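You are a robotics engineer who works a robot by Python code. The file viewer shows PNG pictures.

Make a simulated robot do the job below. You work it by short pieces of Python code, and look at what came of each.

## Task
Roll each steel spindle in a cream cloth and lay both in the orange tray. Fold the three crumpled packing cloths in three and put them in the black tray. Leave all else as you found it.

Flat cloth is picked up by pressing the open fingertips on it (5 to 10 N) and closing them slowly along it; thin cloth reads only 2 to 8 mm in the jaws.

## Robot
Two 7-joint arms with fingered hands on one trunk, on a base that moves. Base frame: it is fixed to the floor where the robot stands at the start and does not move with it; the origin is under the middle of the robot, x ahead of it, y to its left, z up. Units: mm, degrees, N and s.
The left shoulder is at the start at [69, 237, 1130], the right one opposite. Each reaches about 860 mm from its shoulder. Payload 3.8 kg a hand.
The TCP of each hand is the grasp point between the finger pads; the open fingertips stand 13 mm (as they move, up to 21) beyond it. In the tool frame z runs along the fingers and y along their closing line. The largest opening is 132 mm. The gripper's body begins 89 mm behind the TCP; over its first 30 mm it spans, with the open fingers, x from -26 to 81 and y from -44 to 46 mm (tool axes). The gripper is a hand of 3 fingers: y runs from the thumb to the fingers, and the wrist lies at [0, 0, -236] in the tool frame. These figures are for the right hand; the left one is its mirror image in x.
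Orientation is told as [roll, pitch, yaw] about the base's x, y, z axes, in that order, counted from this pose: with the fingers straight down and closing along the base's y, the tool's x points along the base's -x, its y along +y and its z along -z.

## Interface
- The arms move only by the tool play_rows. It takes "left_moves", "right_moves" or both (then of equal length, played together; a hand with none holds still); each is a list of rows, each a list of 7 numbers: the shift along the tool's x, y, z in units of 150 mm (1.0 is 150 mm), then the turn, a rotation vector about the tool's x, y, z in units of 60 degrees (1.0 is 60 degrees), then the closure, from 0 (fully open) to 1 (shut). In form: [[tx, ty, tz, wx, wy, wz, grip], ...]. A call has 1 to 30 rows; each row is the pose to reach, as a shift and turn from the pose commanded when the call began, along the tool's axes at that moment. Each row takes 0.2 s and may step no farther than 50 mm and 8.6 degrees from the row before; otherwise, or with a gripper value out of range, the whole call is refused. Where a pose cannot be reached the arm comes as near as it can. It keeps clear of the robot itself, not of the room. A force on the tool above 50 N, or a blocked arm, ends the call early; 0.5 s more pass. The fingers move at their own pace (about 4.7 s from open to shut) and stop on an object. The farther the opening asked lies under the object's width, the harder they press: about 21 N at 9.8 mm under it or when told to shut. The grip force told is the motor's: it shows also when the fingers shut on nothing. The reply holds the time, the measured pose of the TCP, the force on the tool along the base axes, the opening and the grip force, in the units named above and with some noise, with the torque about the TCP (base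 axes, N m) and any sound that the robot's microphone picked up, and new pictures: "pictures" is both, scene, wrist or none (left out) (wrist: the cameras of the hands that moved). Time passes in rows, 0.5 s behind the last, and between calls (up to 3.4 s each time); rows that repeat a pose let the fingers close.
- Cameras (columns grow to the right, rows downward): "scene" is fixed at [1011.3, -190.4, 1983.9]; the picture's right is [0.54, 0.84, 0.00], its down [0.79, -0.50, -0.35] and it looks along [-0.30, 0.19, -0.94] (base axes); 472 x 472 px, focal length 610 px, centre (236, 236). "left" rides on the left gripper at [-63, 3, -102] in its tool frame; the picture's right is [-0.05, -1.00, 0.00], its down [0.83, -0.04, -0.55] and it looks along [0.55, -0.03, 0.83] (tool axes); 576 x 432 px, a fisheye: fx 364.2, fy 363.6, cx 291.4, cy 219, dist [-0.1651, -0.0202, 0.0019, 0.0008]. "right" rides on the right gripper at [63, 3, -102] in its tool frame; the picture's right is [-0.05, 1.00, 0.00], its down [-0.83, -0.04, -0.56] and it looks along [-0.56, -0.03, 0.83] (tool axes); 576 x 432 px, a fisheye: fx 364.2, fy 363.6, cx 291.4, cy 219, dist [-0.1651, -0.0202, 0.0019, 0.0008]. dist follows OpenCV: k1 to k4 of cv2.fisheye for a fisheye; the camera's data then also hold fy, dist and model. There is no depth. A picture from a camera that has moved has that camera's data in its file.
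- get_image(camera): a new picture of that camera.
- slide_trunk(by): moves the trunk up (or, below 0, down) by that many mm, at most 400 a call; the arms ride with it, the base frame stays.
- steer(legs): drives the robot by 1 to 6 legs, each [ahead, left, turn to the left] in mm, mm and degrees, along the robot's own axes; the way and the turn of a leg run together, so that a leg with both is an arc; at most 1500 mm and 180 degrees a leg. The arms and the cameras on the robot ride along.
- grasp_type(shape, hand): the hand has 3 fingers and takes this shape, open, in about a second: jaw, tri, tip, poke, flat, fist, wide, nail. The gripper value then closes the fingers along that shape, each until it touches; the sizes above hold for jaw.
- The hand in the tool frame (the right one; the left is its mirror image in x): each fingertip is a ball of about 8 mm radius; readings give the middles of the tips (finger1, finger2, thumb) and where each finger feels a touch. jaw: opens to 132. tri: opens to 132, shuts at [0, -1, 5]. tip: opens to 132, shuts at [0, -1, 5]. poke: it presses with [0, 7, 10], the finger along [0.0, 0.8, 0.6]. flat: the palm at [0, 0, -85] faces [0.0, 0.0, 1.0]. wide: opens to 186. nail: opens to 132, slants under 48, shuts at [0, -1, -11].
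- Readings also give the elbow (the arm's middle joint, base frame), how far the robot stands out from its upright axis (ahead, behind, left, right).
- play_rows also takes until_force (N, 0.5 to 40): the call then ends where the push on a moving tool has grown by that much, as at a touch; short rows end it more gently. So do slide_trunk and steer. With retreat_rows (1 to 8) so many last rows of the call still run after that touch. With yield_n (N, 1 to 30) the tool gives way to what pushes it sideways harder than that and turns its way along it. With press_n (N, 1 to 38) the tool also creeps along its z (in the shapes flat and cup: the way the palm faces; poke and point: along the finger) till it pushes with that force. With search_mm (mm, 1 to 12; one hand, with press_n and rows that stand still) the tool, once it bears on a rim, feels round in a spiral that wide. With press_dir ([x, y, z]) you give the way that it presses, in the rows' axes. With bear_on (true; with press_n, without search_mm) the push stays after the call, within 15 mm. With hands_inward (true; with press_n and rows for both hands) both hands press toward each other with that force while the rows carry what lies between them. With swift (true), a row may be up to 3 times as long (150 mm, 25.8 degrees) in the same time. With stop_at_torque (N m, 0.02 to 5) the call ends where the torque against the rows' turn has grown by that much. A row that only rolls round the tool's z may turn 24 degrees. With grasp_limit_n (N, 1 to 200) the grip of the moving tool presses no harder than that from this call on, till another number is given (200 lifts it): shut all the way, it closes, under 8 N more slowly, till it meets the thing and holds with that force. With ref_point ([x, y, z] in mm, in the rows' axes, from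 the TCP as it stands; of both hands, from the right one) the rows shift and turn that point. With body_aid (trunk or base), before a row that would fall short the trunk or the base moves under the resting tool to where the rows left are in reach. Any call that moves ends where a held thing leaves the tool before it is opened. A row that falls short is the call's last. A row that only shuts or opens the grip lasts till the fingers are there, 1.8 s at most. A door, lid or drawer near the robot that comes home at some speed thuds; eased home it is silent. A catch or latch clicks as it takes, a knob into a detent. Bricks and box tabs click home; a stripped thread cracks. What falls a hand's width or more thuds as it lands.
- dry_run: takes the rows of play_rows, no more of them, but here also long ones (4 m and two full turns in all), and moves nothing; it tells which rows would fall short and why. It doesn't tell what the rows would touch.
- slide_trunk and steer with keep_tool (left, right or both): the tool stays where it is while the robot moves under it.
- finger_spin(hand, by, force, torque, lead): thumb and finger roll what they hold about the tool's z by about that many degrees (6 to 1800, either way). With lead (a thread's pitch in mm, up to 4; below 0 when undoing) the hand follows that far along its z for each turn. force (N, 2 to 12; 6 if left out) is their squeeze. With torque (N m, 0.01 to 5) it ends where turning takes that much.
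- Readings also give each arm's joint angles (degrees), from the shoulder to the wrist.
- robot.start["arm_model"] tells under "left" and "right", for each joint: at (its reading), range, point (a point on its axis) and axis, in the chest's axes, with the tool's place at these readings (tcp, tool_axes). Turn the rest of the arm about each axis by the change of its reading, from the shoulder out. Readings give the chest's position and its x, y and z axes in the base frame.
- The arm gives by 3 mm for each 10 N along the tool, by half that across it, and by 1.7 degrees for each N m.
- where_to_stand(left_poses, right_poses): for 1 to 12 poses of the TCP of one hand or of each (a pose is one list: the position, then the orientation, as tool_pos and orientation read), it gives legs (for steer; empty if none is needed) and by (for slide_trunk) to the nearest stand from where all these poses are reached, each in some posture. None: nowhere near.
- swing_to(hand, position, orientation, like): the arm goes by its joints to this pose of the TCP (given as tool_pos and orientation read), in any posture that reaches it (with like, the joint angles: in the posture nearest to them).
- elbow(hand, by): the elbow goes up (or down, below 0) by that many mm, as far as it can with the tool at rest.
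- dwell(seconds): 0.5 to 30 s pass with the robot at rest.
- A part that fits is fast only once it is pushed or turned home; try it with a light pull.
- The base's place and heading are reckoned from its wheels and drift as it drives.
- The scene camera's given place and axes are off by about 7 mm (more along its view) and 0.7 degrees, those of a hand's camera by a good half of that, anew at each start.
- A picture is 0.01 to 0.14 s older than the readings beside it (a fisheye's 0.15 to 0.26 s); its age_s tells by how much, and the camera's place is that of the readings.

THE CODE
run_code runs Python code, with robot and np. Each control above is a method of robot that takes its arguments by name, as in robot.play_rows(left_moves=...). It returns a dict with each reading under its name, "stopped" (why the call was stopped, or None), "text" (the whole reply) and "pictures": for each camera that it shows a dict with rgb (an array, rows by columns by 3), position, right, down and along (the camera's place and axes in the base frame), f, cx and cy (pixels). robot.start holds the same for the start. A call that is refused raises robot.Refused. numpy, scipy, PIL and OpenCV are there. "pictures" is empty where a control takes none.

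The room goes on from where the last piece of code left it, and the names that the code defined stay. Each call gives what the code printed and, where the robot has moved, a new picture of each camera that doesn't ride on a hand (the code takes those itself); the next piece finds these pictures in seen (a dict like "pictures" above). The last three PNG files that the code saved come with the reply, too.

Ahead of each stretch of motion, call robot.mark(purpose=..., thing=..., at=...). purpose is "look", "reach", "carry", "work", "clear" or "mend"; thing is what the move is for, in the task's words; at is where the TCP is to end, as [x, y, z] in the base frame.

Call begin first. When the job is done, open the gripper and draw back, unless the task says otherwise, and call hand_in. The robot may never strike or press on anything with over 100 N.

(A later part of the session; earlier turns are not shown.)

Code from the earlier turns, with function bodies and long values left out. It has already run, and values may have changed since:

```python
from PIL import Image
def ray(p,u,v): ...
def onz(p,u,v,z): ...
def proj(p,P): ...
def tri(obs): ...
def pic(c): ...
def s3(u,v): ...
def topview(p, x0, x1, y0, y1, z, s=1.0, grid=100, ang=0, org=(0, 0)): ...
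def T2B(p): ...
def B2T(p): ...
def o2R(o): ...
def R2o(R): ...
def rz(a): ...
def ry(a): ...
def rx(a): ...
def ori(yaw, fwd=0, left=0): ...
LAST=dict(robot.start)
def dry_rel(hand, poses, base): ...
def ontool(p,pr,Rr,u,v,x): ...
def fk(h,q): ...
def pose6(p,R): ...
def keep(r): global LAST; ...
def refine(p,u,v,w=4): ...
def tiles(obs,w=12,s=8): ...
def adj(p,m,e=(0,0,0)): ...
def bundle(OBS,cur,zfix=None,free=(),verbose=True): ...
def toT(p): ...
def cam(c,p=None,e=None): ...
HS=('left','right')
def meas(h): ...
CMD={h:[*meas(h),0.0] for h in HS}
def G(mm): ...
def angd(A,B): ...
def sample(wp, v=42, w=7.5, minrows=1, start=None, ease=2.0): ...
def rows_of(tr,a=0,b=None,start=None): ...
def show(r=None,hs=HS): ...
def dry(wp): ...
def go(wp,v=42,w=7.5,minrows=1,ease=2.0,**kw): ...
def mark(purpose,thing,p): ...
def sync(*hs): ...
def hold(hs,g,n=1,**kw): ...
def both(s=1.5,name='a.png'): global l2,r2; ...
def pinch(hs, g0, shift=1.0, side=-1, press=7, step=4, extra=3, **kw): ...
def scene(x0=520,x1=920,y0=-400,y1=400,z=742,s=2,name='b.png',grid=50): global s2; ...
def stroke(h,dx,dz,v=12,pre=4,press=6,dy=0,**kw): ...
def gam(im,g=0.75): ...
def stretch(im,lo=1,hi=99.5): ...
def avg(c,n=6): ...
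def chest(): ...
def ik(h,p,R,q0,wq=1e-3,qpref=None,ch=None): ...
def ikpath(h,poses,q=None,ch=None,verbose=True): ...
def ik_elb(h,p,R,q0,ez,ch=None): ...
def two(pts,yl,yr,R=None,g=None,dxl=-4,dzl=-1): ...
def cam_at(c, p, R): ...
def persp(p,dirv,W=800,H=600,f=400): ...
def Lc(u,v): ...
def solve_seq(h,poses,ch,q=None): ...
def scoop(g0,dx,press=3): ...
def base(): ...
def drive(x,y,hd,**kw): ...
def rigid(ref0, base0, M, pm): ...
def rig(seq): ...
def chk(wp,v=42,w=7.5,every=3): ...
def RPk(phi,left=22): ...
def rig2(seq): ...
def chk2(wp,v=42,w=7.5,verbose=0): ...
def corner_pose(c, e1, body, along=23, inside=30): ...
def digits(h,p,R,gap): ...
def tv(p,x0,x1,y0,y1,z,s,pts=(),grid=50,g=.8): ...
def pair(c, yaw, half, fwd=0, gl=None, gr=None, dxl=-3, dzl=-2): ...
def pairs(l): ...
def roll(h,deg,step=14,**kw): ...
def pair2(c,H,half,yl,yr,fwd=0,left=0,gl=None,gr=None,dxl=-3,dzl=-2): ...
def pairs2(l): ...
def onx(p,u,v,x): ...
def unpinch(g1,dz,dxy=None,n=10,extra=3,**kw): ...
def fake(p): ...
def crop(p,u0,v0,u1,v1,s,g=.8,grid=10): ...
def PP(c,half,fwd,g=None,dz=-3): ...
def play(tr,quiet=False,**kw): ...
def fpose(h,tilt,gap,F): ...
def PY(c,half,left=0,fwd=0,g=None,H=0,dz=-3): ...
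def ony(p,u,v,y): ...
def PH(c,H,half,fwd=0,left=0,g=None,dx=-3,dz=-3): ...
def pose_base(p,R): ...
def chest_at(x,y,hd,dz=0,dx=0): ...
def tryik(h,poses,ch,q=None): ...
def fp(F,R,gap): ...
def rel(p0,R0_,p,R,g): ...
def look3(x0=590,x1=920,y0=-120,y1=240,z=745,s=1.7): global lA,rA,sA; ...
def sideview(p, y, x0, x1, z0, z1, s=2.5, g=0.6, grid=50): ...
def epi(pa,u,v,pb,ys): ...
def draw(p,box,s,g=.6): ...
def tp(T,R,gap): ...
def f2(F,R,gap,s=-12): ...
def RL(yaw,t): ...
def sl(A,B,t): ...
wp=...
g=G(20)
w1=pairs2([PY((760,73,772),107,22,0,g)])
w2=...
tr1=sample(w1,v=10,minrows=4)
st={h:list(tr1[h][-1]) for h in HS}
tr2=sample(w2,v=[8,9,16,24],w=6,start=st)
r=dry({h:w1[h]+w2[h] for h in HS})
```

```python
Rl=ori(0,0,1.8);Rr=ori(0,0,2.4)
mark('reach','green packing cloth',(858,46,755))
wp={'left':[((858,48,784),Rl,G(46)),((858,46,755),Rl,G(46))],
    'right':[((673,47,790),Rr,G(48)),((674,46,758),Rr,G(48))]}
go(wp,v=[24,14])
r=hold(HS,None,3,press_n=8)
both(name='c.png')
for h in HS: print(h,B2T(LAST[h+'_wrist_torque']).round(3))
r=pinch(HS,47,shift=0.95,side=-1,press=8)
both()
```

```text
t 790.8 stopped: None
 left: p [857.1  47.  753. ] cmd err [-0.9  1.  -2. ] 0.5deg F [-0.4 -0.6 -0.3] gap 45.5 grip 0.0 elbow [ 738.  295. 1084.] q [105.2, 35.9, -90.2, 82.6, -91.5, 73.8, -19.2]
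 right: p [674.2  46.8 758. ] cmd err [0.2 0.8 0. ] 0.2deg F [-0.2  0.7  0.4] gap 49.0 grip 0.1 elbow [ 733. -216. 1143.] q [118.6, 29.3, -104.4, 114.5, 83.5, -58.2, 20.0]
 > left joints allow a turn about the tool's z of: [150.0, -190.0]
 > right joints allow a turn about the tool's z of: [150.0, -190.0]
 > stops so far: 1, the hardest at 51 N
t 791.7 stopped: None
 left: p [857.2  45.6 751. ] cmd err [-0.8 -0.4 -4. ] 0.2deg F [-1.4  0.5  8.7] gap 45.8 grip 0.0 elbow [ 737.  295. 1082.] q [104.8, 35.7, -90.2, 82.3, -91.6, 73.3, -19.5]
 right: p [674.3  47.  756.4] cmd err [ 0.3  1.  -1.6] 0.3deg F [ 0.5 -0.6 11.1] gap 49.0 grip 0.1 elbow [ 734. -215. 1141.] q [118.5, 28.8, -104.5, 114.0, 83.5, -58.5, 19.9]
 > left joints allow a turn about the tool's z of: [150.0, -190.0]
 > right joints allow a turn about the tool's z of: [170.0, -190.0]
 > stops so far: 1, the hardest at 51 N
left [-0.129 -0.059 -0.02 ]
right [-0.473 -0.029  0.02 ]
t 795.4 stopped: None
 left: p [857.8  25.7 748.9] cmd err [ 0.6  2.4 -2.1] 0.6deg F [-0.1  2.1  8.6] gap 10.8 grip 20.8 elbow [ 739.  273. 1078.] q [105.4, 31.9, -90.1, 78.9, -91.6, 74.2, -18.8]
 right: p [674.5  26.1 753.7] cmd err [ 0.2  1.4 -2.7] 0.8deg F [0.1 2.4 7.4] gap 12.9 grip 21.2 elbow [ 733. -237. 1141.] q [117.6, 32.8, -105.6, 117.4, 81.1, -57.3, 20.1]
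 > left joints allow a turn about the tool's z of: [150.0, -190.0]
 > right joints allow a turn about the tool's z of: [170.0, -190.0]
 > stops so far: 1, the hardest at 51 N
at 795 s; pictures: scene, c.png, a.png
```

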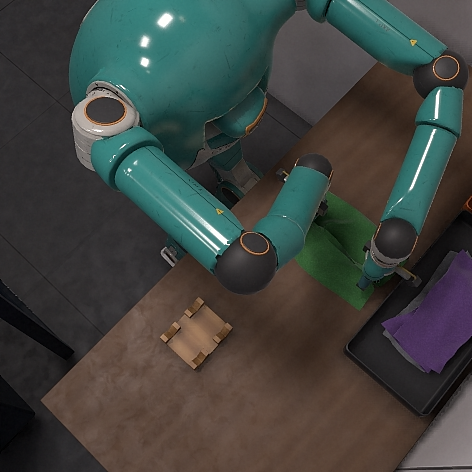

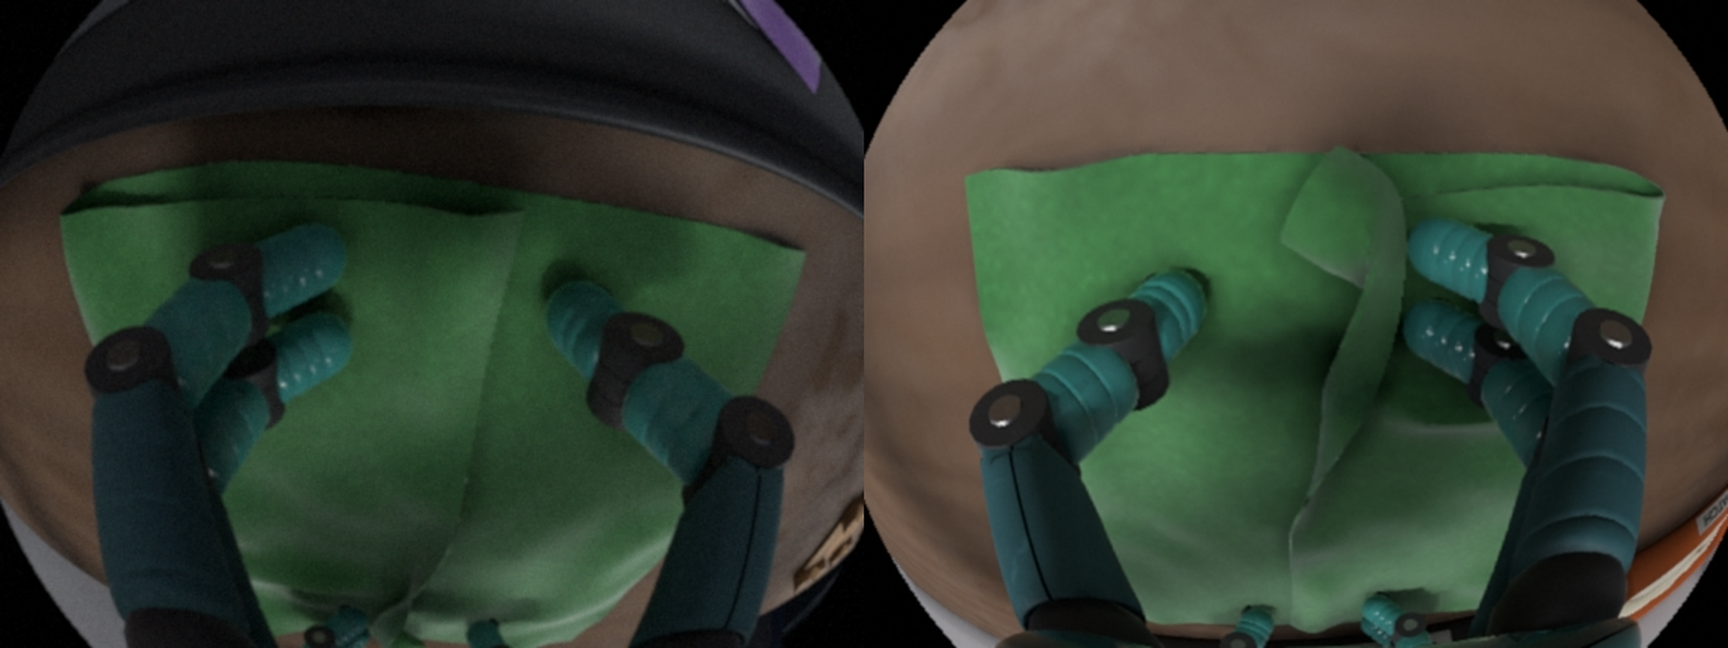

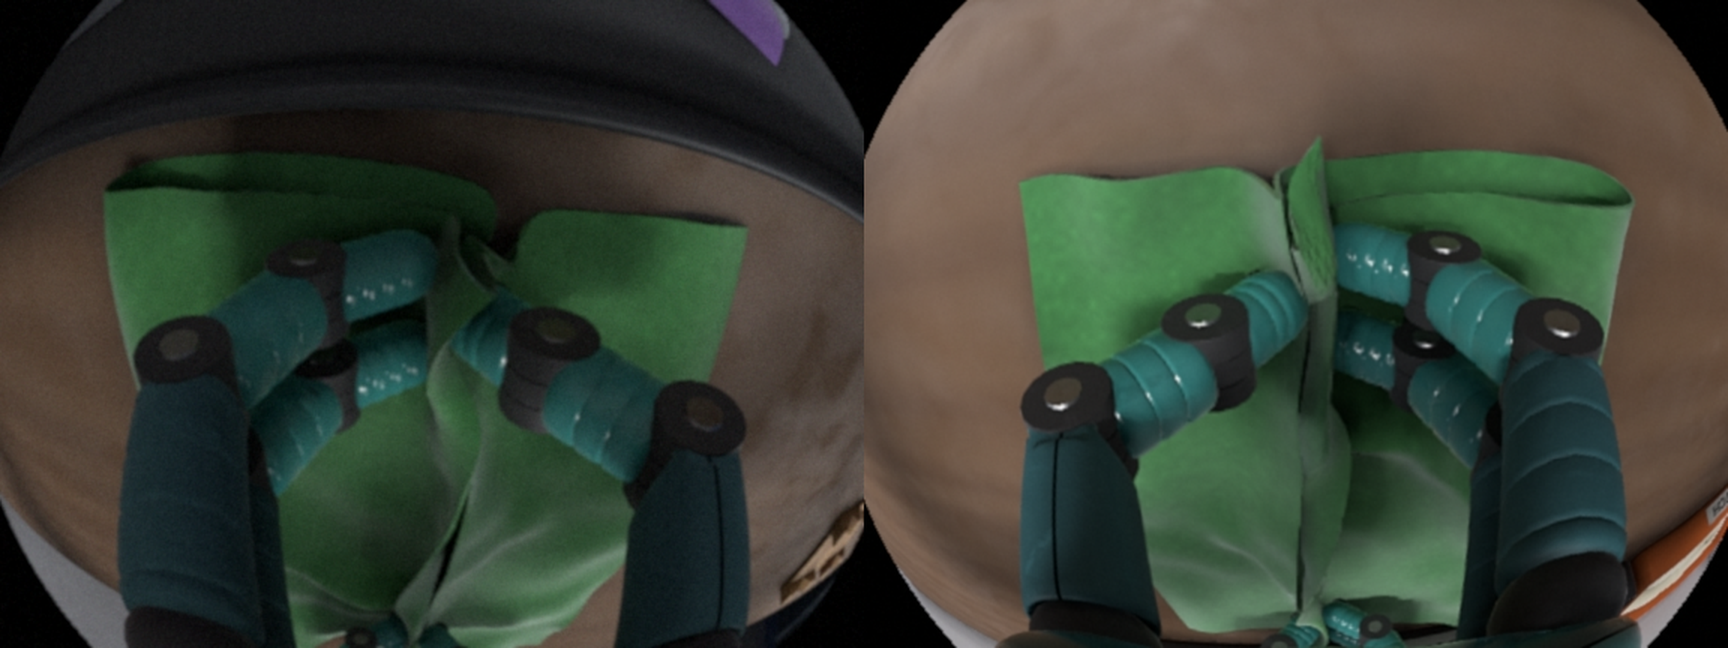

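```python
mark('carry','green packing cloth',(857,28,797))
r=go(pairs2([PH((767.5,27,800),0.5,92.5,0,0,1.0)]),v=14)
sA=avg('scene',4); lA=avg('left',5); rA=avg('right',5)
Image.fromarray(np.hstack([crop(lA,130,70,450,432,3,g=.6),crop(rA,150,70,470,432,3,g=.6)])).save('a.png')
```

```text
t 796.9 stopped: None
 left: p [856.8  27.4 794.1] cmd err [-0.2 -0.4 -2.9] 0.3deg F [-0.6 -0.6 -0.5] gap 9.4 grip 21.0 elbow [ 739.  294. 1102.] q [108.0, 36.7, -87.1, 84.5, -89.1, 75.7, -17.7]
 right: p [674.7  24.9 797.4] cmd err [-0.3 -1.3 -2.6] 0.3deg F [-0.1  0.8  0.1] gap 9.4 grip 21.1 elbow [ 728. -234. 1172.] q [122.5, 33.6, -101.9, 118.5, 89.1, -62.7, 17.8]
 > left joints allow a turn about the tool's z of: [150.0, -190.0]
 > right joints allow a turn about the tool's z of: [150.0, -190.0]
 > stops so far: 1, the hardest at 51 N
at 797 s; pictures: scene, a.png
```

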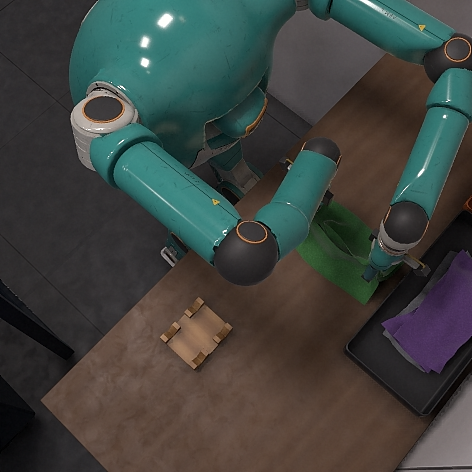

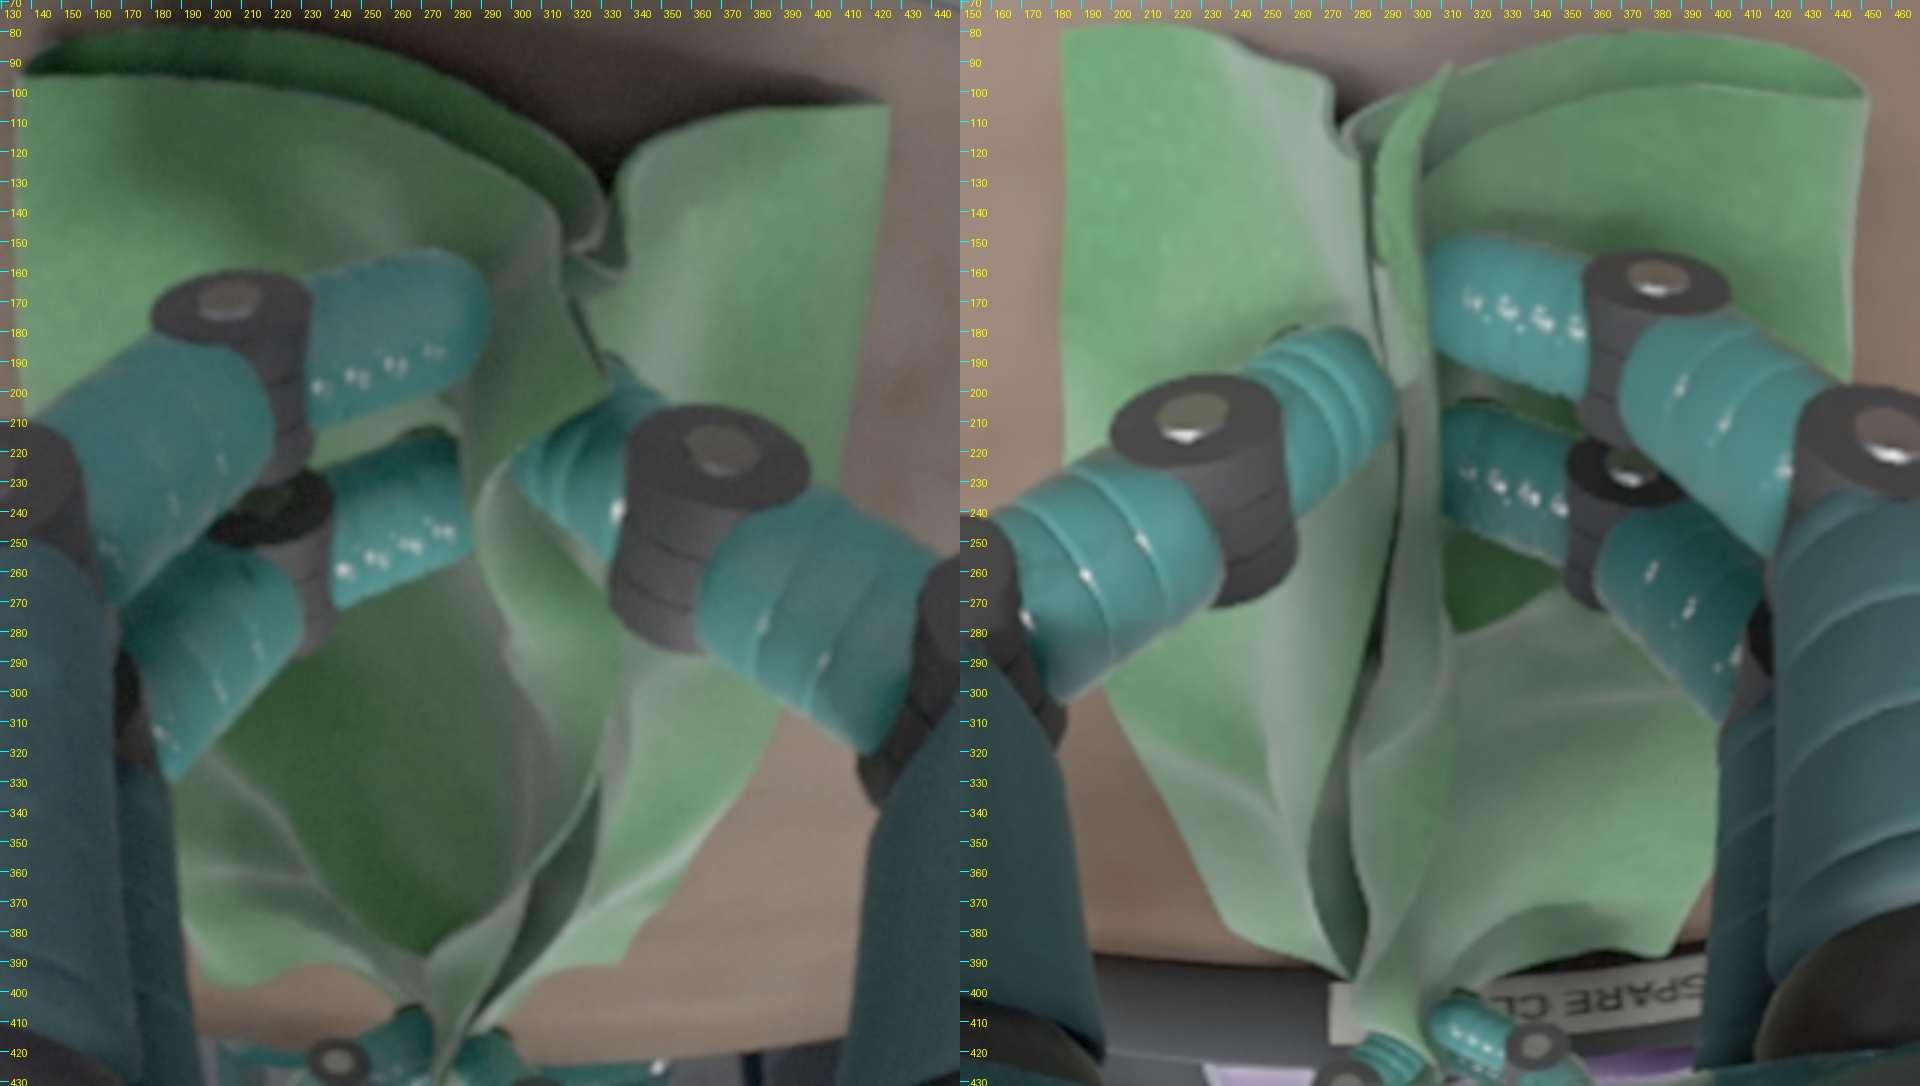

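```python
carry=pairs2([PH((771,35,885),8,92.5,0,0,1.0,-3,-3),PH((850,55,920),55,92.5,6,0,None,-2,-3),PH((960,70,922),90,92.5,14,0,None,0,-3),PH((1062,71,900),90,92.5,24,0,None,0,-3)])
o=chk2(carry,v=28,w=6.5);r=dry(carry)
if 'every row' in r['text']:
    mark('carry','green packing cloth',(990,163,785))
    r=go(carry,v=28,w=6.5)
    both()
```

```text
left 21 rows; maxerr 0.0 at 19 margins [ 53.  61.  61.  52.  67.  32. 116.] elbow min [ 703.  298. 1114.] max [ 738.  393. 1176.] q end [113.  47. -86.  65. -97.  66.  47.]
right 21 rows; maxerr 0.0 at 15 margins [40. 51. 47. 24. 62. 39. 41.] elbow min [ 704. -305. 1149.] max [ 732. -205. 1229.] q end [ 119.   28.  -93.   49.   89.  -65. -131.]
DRY: ['every row is in reach']
t 805.4 stopped: None
 left: p [1061.6  164.4  892.4] cmd err [-0.4  0.9 -4.6] 0.3deg F [-0.4 -0.3 -0.3] gap 9.1 grip 22.0 elbow [ 727.  342. 1142.] q [111.7, 46.9, -86.2, 64.8, -97.2, 65.2, 47.2]
 right: p [1062.3  -22.2  896. ] cmd err [ 0.3 -0.7 -4. ] 0.6deg F [-0.4  0.7 -0.2] gap 8.0 grip 20.8 elbow [ 731. -203. 1147.] q [118.4, 27.0, -92.8, 48.0, 88.7, -65.3, -131.5]
 > left joints allow a turn about the tool's z of: [220.0, -120.0]
 > right joints allow a turn about the tool's z of: [300.0, -40.0]
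 > stops so far: 1, the hardest at 51 N
at 805 s; pictures: scene, a.png
```

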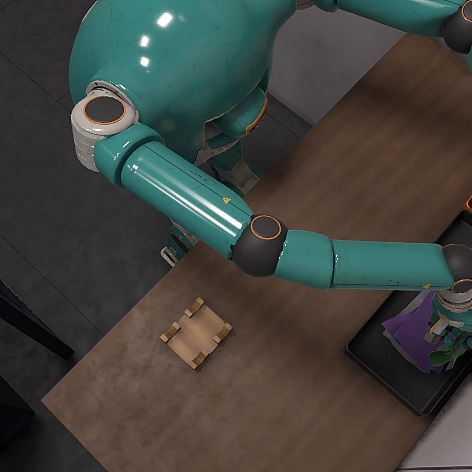

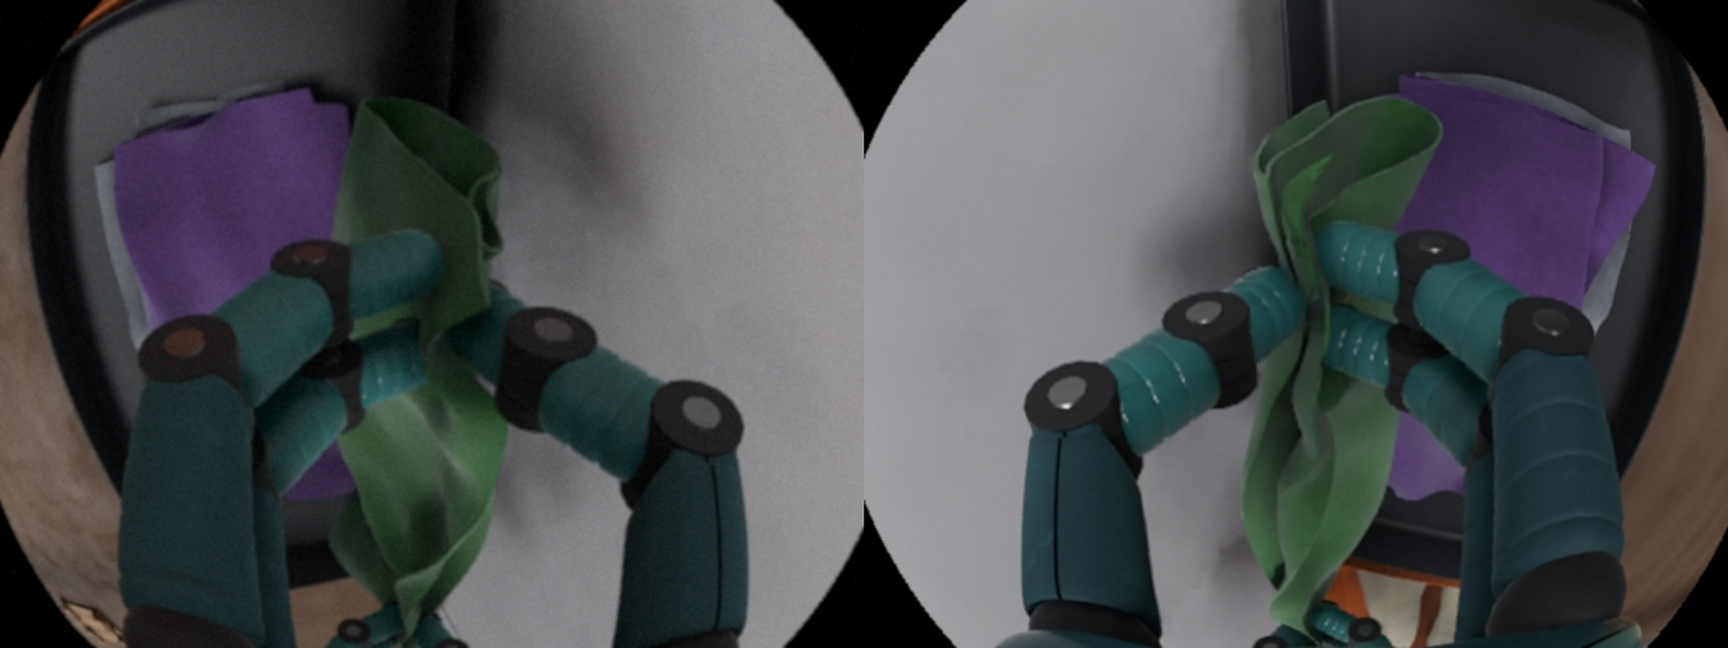

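```python
sA=avg('scene',8); lA=avg('left',4); rA=avg('right',4)
Image.fromarray(np.hstack([crop(lA,210,50,370,230,4,grid=20,g=.6),crop(rA,220,40,380,220,4,grid=20,g=.6),crop(sA,412,315,472,405,8,g=.5)])).save('b.png')
```

```text
at 806 s; pictures: b.png
```

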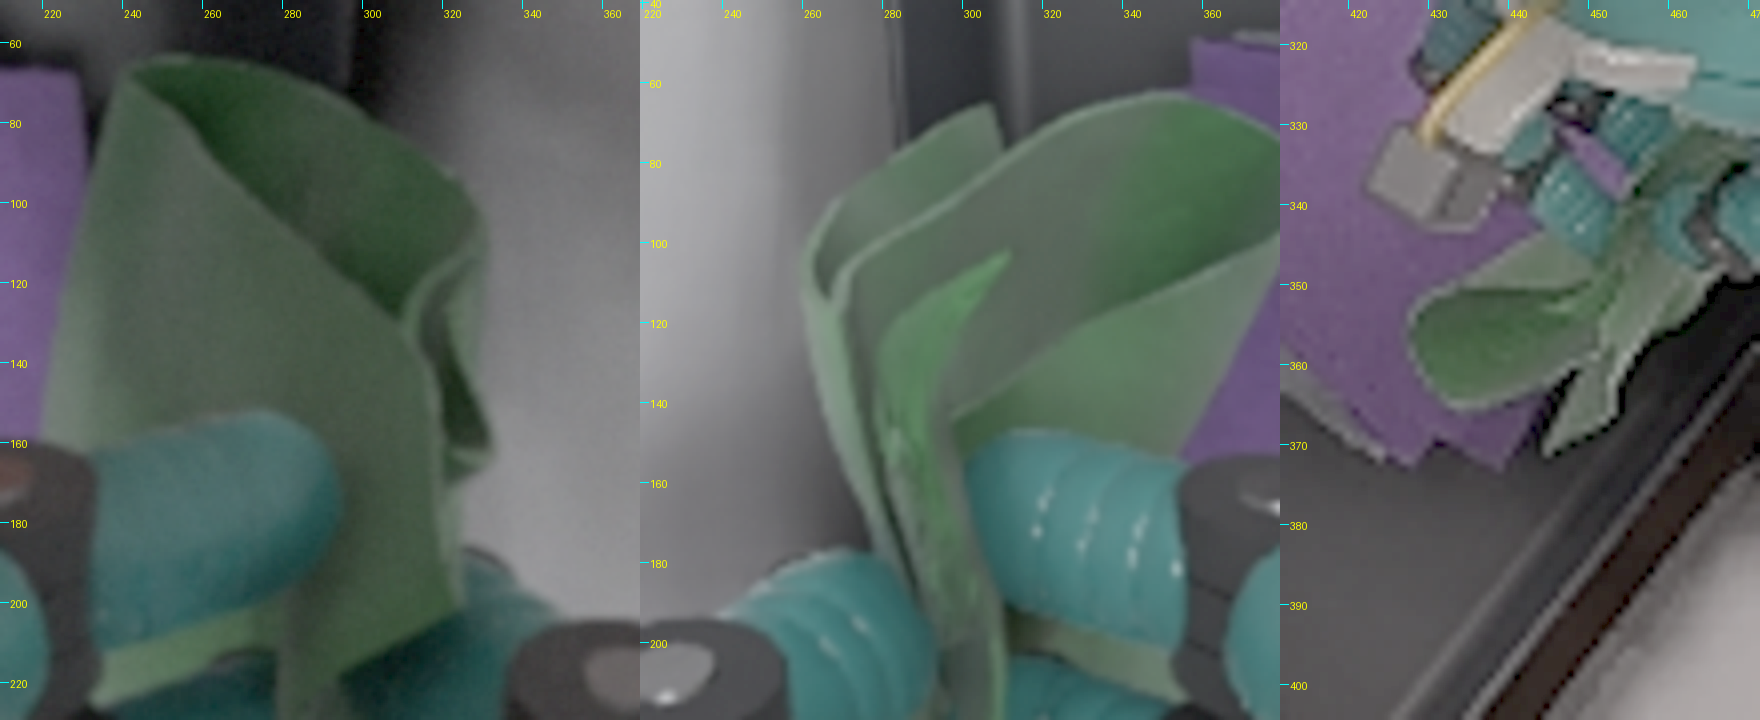

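```python
print('loop right',tri([(sA,427.5,355),(rA,385,80)]),tri([(sA,434,365),(rA,352,62)]))
print('B corner right',tri([(sA,444.5,371),(rA,307,65)]))
print('left loop',[ony(lA,243,68,y).round(0) for y in (190,196,202)])
print('purple',[onz(rA,357,49,z).round(0) for z in (755,765)])
```

```text
loop right (array([1044. ,  -56.4,  837.7]), [0.3, 0.3]) (array([1063.7,  -60.7,  826.1]), [1.7, 1.7])
B corner right (array([1084.5,  -58.1,  830.7]), [1.5, 1.5])
left loop [array([1090.,  190.,  739.]), array([1079.,  196.,  775.]), array([1069.,  202.,  810.])]
purple [array([1077.,  -62.,  755.]), array([1075.,  -63.,  765.])]
at 806 s; pictures: none, as the robot has not moved
```

```python
show() if False else None
print(CMD)
```

```text
{'left': [array([1062. ,  163.5,  897. ]), array([[-1.11022302e-16, -9.13545458e-01,  4.06736643e-01],
       [-1.00000000e+00,  1.11022302e-16, -2.77555756e-17],
       [-2.77555756e-17, -4.06736643e-01, -9.13545458e-01]]), np.float64(1.0)], 'right': [array([1062. ,  -21.5,  900. ]), array([[-1.11022302e-16, -9.13545458e-01,  4.06736643e-01],
       [-1.00000000e+00,  1.11022302e-16, -2.77555756e-17],
       [-2.77555756e-17, -4.06736643e-01, -9.13545458e-01]]), np.float64(1.0)]}
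at 806 s; pictures: none, as the robot has not moved
```

```python
look3(900,1140,-140,290,763,1.3)
Image.fromarray(sA['rgb']).resize((944,944),Image.LANCZOS).save('c.png')
```

```text
at 806 s; pictures: a.png, b.png, c.png
```

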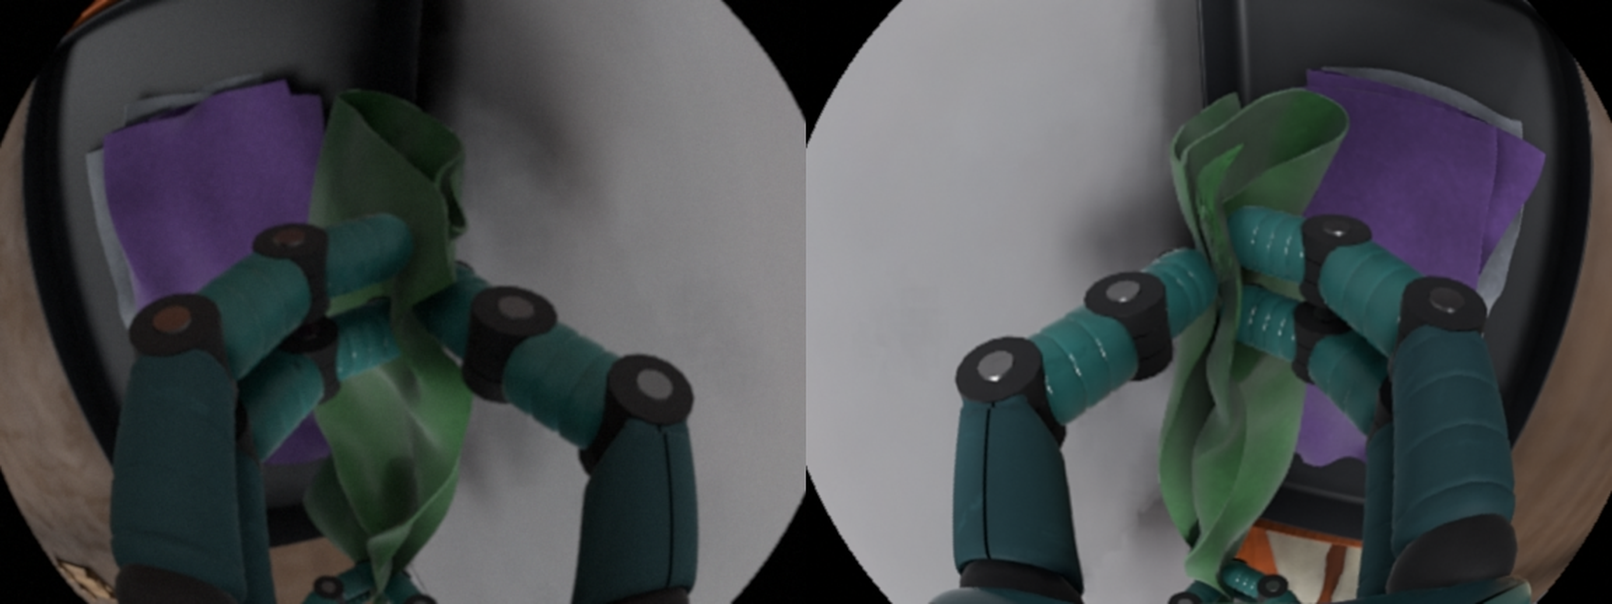

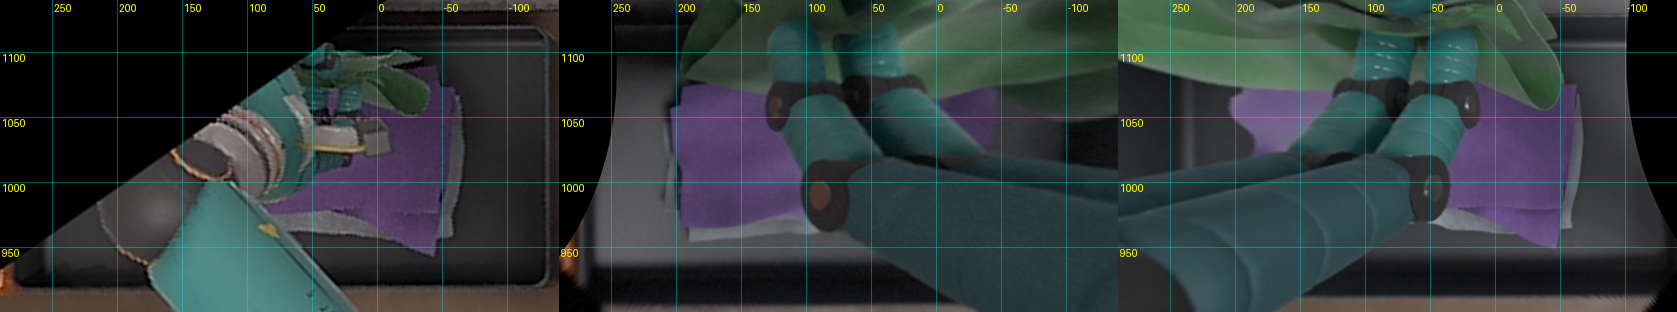

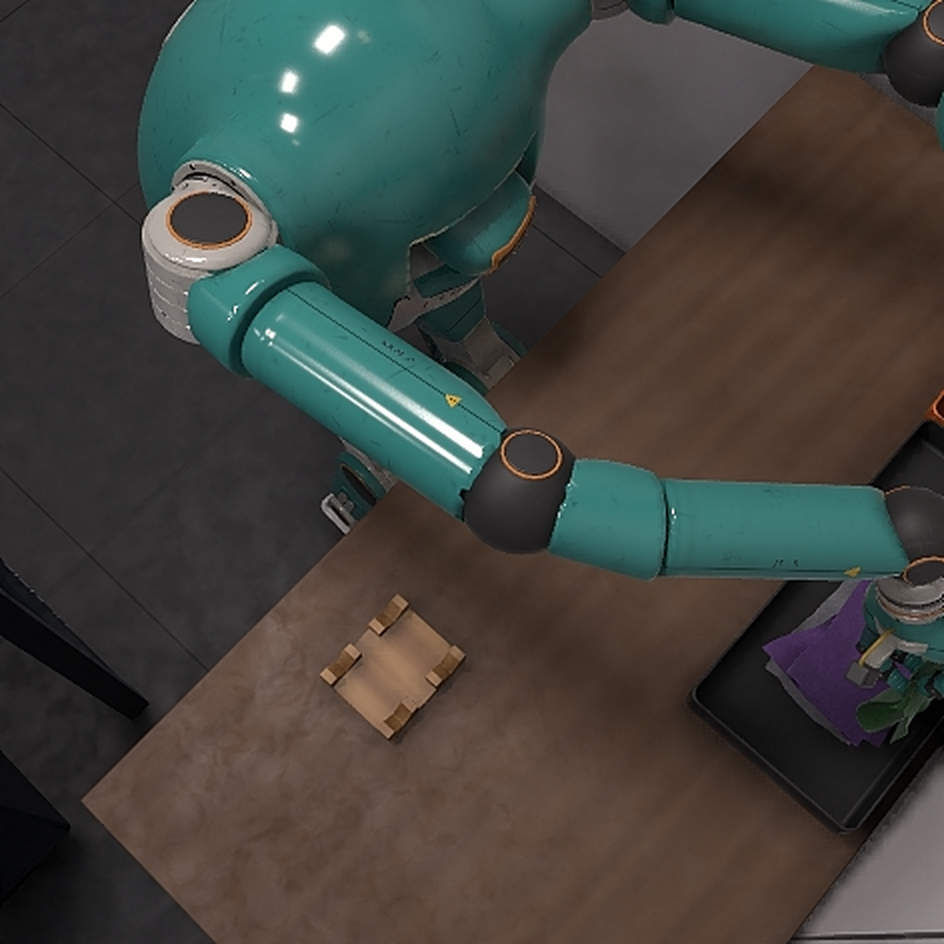

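```python
wp=pairs2([PH((1066,71,868),90,92.5,24,0,None,0,-3),PH((1056,71,841),90,92.5,24,0,None,0,-3),PH((1033,71,819),90,92.5,24,0,None,0,-3),PH((1008,71,798),90,92.5,24,0,None,0,-3),PH((993,71,788),90,92.5,24,0,None,0,-3)])
mark('carry','green packing cloth',(993,71,788))
r=go(wp,v=13)
look3(900,1140,-140,290,763,1.3)
Image.fromarray(np.hstack([np.array(tv(p,900,1140,-140,290,763,2)) for p in (lA,rA)])).save('b.png')
```

```text
t 809.0 stopped: None
 left: p [992.2 163.2 780. ] cmd err [-0.8 -0.3 -5. ] 0.5deg F [-0.3 -0.4 -0.5] gap 9.1 grip 21.4 elbow [ 715.  377. 1102.] q [103.2, 51.2, -92.2, 83.7, -110.7, 56.6, 66.6]
 right: p [993.  -22.8 784.9] cmd err [ 0.  -1.3 -3.1] 0.6deg F [-0.4  0.6 -0.3] gap 8.0 grip 21.2 elbow [ 732. -242. 1116.] q [112.1, 32.3, -100.3, 71.5, 75.8, -56.7, -108.2]
 > left joints allow a turn about the tool's z of: [240.0, -110.0]
 > right joints allow a turn about the tool's z of: [350.0, -60.0]
 > stops so far: 1, the hardest at 51 N
at 809 s; pictures: scene, a.png, b.png
```

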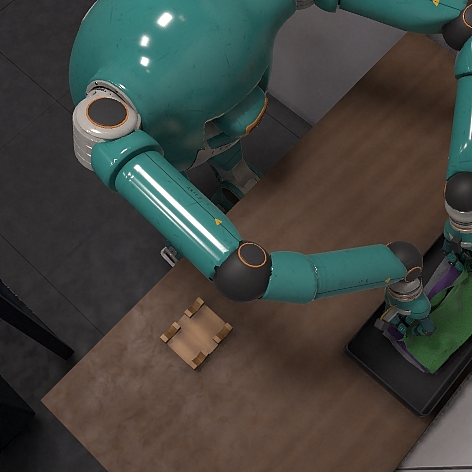

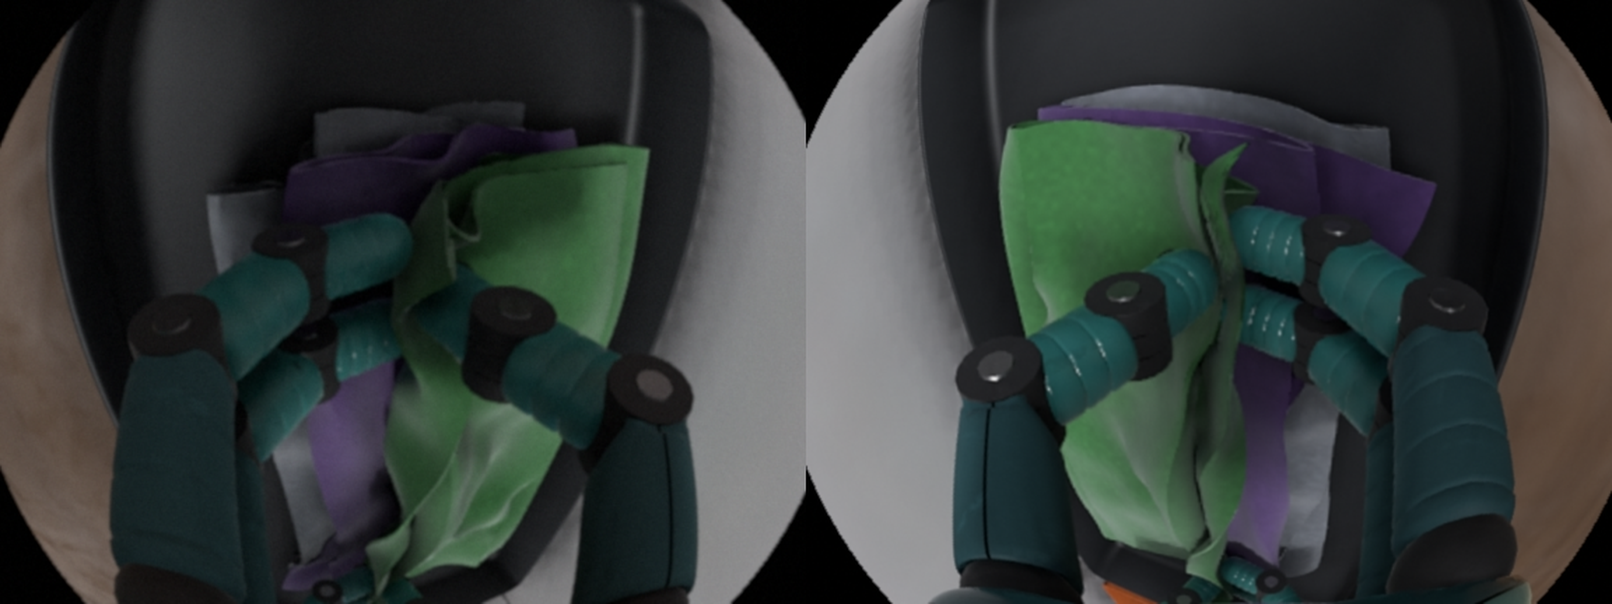

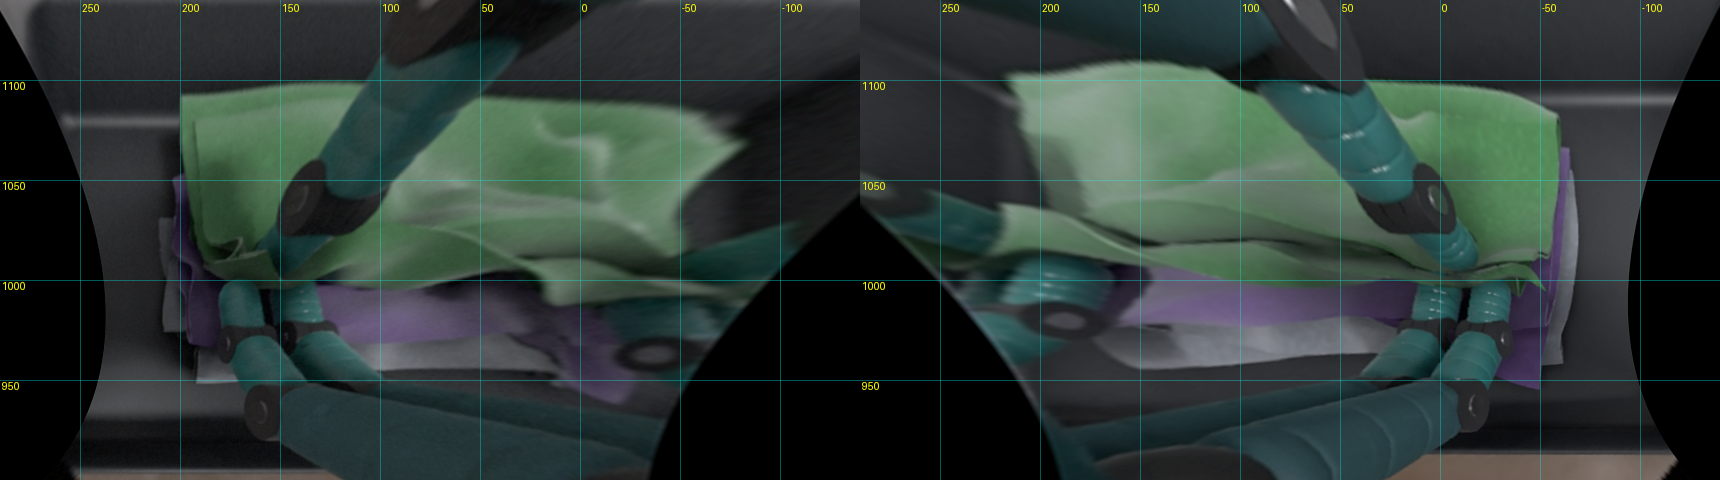

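```python
mark('clear','green packing cloth',(961,71,786))
a=sample(pairs2([PH((986,71,787),90,92.5,22,0,None,0,-3)]),v=5,minrows=2,ease=0)
st={h:list(a[h][-1]) for h in HS}
b=sample(pairs2([PH((983,71,787),90,92.5,17,0,G(19),0,-3)]),v=5,minrows=4,start=st,ease=0)
st={h:list(b[h][-1]) for h in HS}
c=sample(pairs2([PH((974,71,786),90,92.5,6,0,G(19),0,-3),PH((961,71,786),90,92.5,-5,0,G(19),0,-3)]),v=6,start=st)
tr={h:a[h]+b[h]+c[h] for h in HS}
print(len(tr['left']))
r=play(tr)
look3(900,1140,-140,290,763,1.3)
Image.fromarray(np.hstack([np.array(tv(p,900,1140,-140,290,765,2)) for p in (lA,rA)])).save('b.png')
```

```text
11
t 811.7 stopped: None
 left: p [960.  163.1 778.4] cmd err [-1.  -0.4 -4.6] 0.6deg F [-0.  -0.5 -0.6] gap 19.6 grip 0.0 elbow [ 733.  316. 1084.] q [103.2, 39.3, -86.2, 53.6, -80.4, 79.7, 36.4]
 right: p [960.7 -22.4 783. ] cmd err [-0.3 -0.9 -3. ] 0.4deg F [-0.   0.6  0.3] gap 19.6 grip 0.0 elbow [ 728. -167. 1077.] q [108.4, 17.6, -88.9, 31.8, 102.4, -82.0, -145.0]
 > left joints allow a turn about the tool's z of: [200.0, -140.0]
 > right joints allow a turn about the tool's z of: [320.0, -20.0]
 > stops so far: 1, the hardest at 51 N
at 812 s; pictures: scene, a.png, b.png
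```

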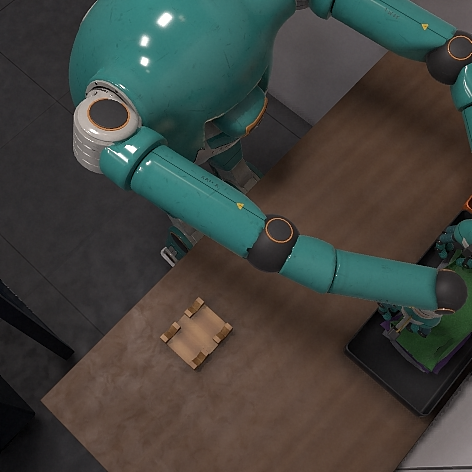

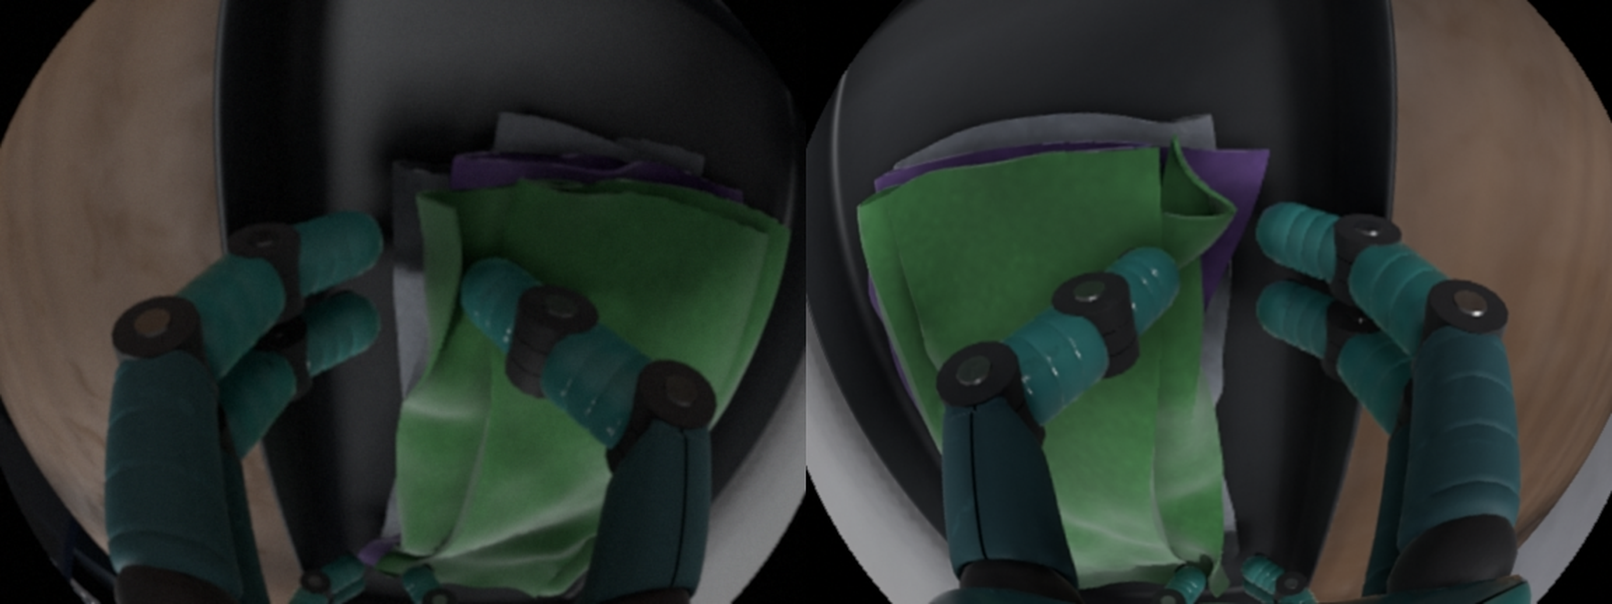

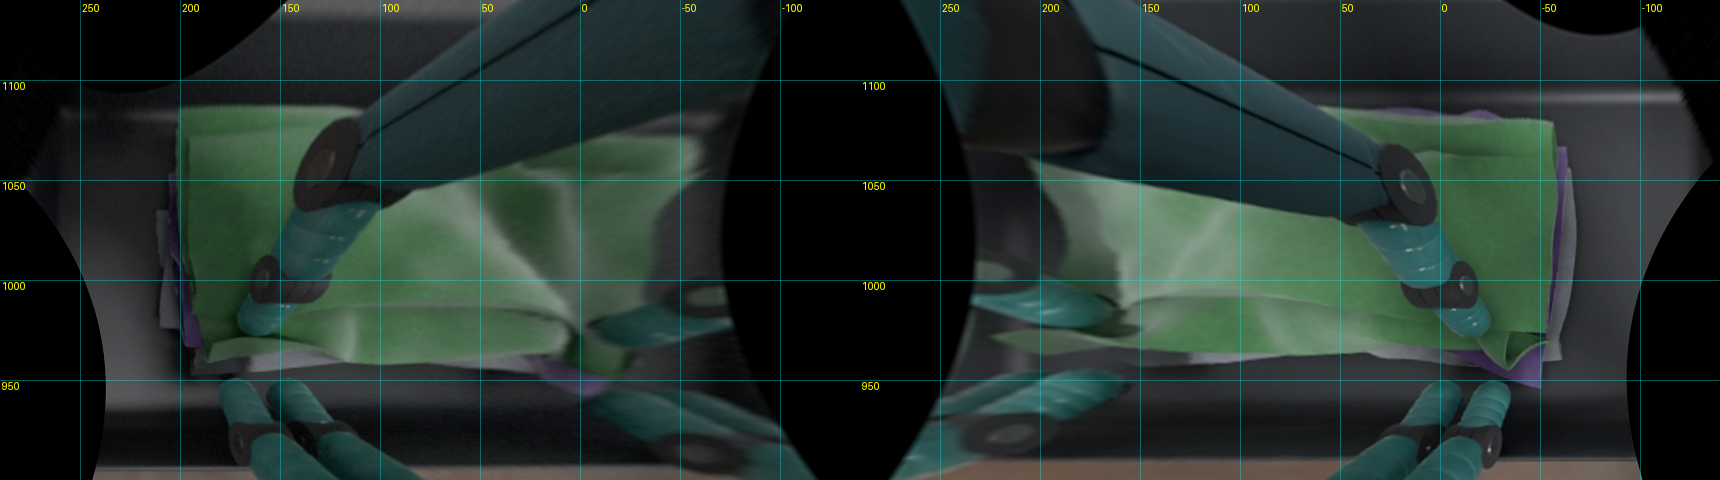

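```python
lA=avg('left',8);rA=avg('right',8)
A=gam(Image.fromarray(lA['rgb']).crop((230,90,430,340)).resize((800,1000),Image.LANCZOS),.7)
B=gam(Image.fromarray(rA['rgb']).crop((180,60,380,310)).resize((800,1000),Image.LANCZOS),.7)
Image.fromarray(np.hstack([np.array(A),np.array(B)])).save('a.png')
print(LAST['text'] if isinstance(LAST,dict) and 'text' in LAST else '')
```

```text
time_s: 811.7
left_tool_pos: [885.4, 405.2, 778.4]
left_orientation: [5.3, 0.5, 105.2]
left_contact_force: [0.1, -0.5, -0.6]
left_wrist_torque: [0.07, 0.01, 0.01]
left_finger_gap: 19.6
left_grip_force: 0.0
left_shape: jaw
left_fingertips: [[-11.6, 18.2, 5.6], [12.0, 18.4, 5.1], [-0.1, -18.2, 4.0]]
left_joint angles: [103.2, 39.3, -86.2, 53.6, -80.4, 79.7, 36.4]
left_elbow: [626.9, 494.0, 1084.1]
right_tool_pos: [934.0, 226.2, 783.0]
right_orientation: [5.0, 0.4, 105.1]
right_contact_force: [-0.2, 0.6, 0.3]
right_wrist_torque: [-0.11, -0.01, -0.01]
right_finger_gap: 19.6
right_grip_force: 0.0
right_shape: jaw
right_fingertips: [[11.7, 18.1, 5.3], [-11.7, 18.1, 4.5], [0.1, -18.0, 4.3]]
right_joint angles: [108.4, 17.6, -88.9, 31.8, 102.4, -82.0, -145.0]
right_elbow: [746.0, 26.8, 1077.0]
left joints allow a turn about the tool's z of: [200.0, -140.0]
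right joints allow a turn about the tool's z of: [320.0, -20.0]
trunk travel left (down, up): [-404.0, 77.0]
robot x, y, heading: [319.8, 105.0, 14.1]
stands out: [700.0, 280.0, 380.0, 310.0]
chest position: [350.0, 111.4, 1106.6]
chest axes: [[0.8923, 0.2233, -0.3923], [-0.2427, 0.9701, 0.0], [0.3806, 0.0952, 0.9198]]
stops so far: 1, the hardest at 51 N
at 812 s; pictures: a.png
```

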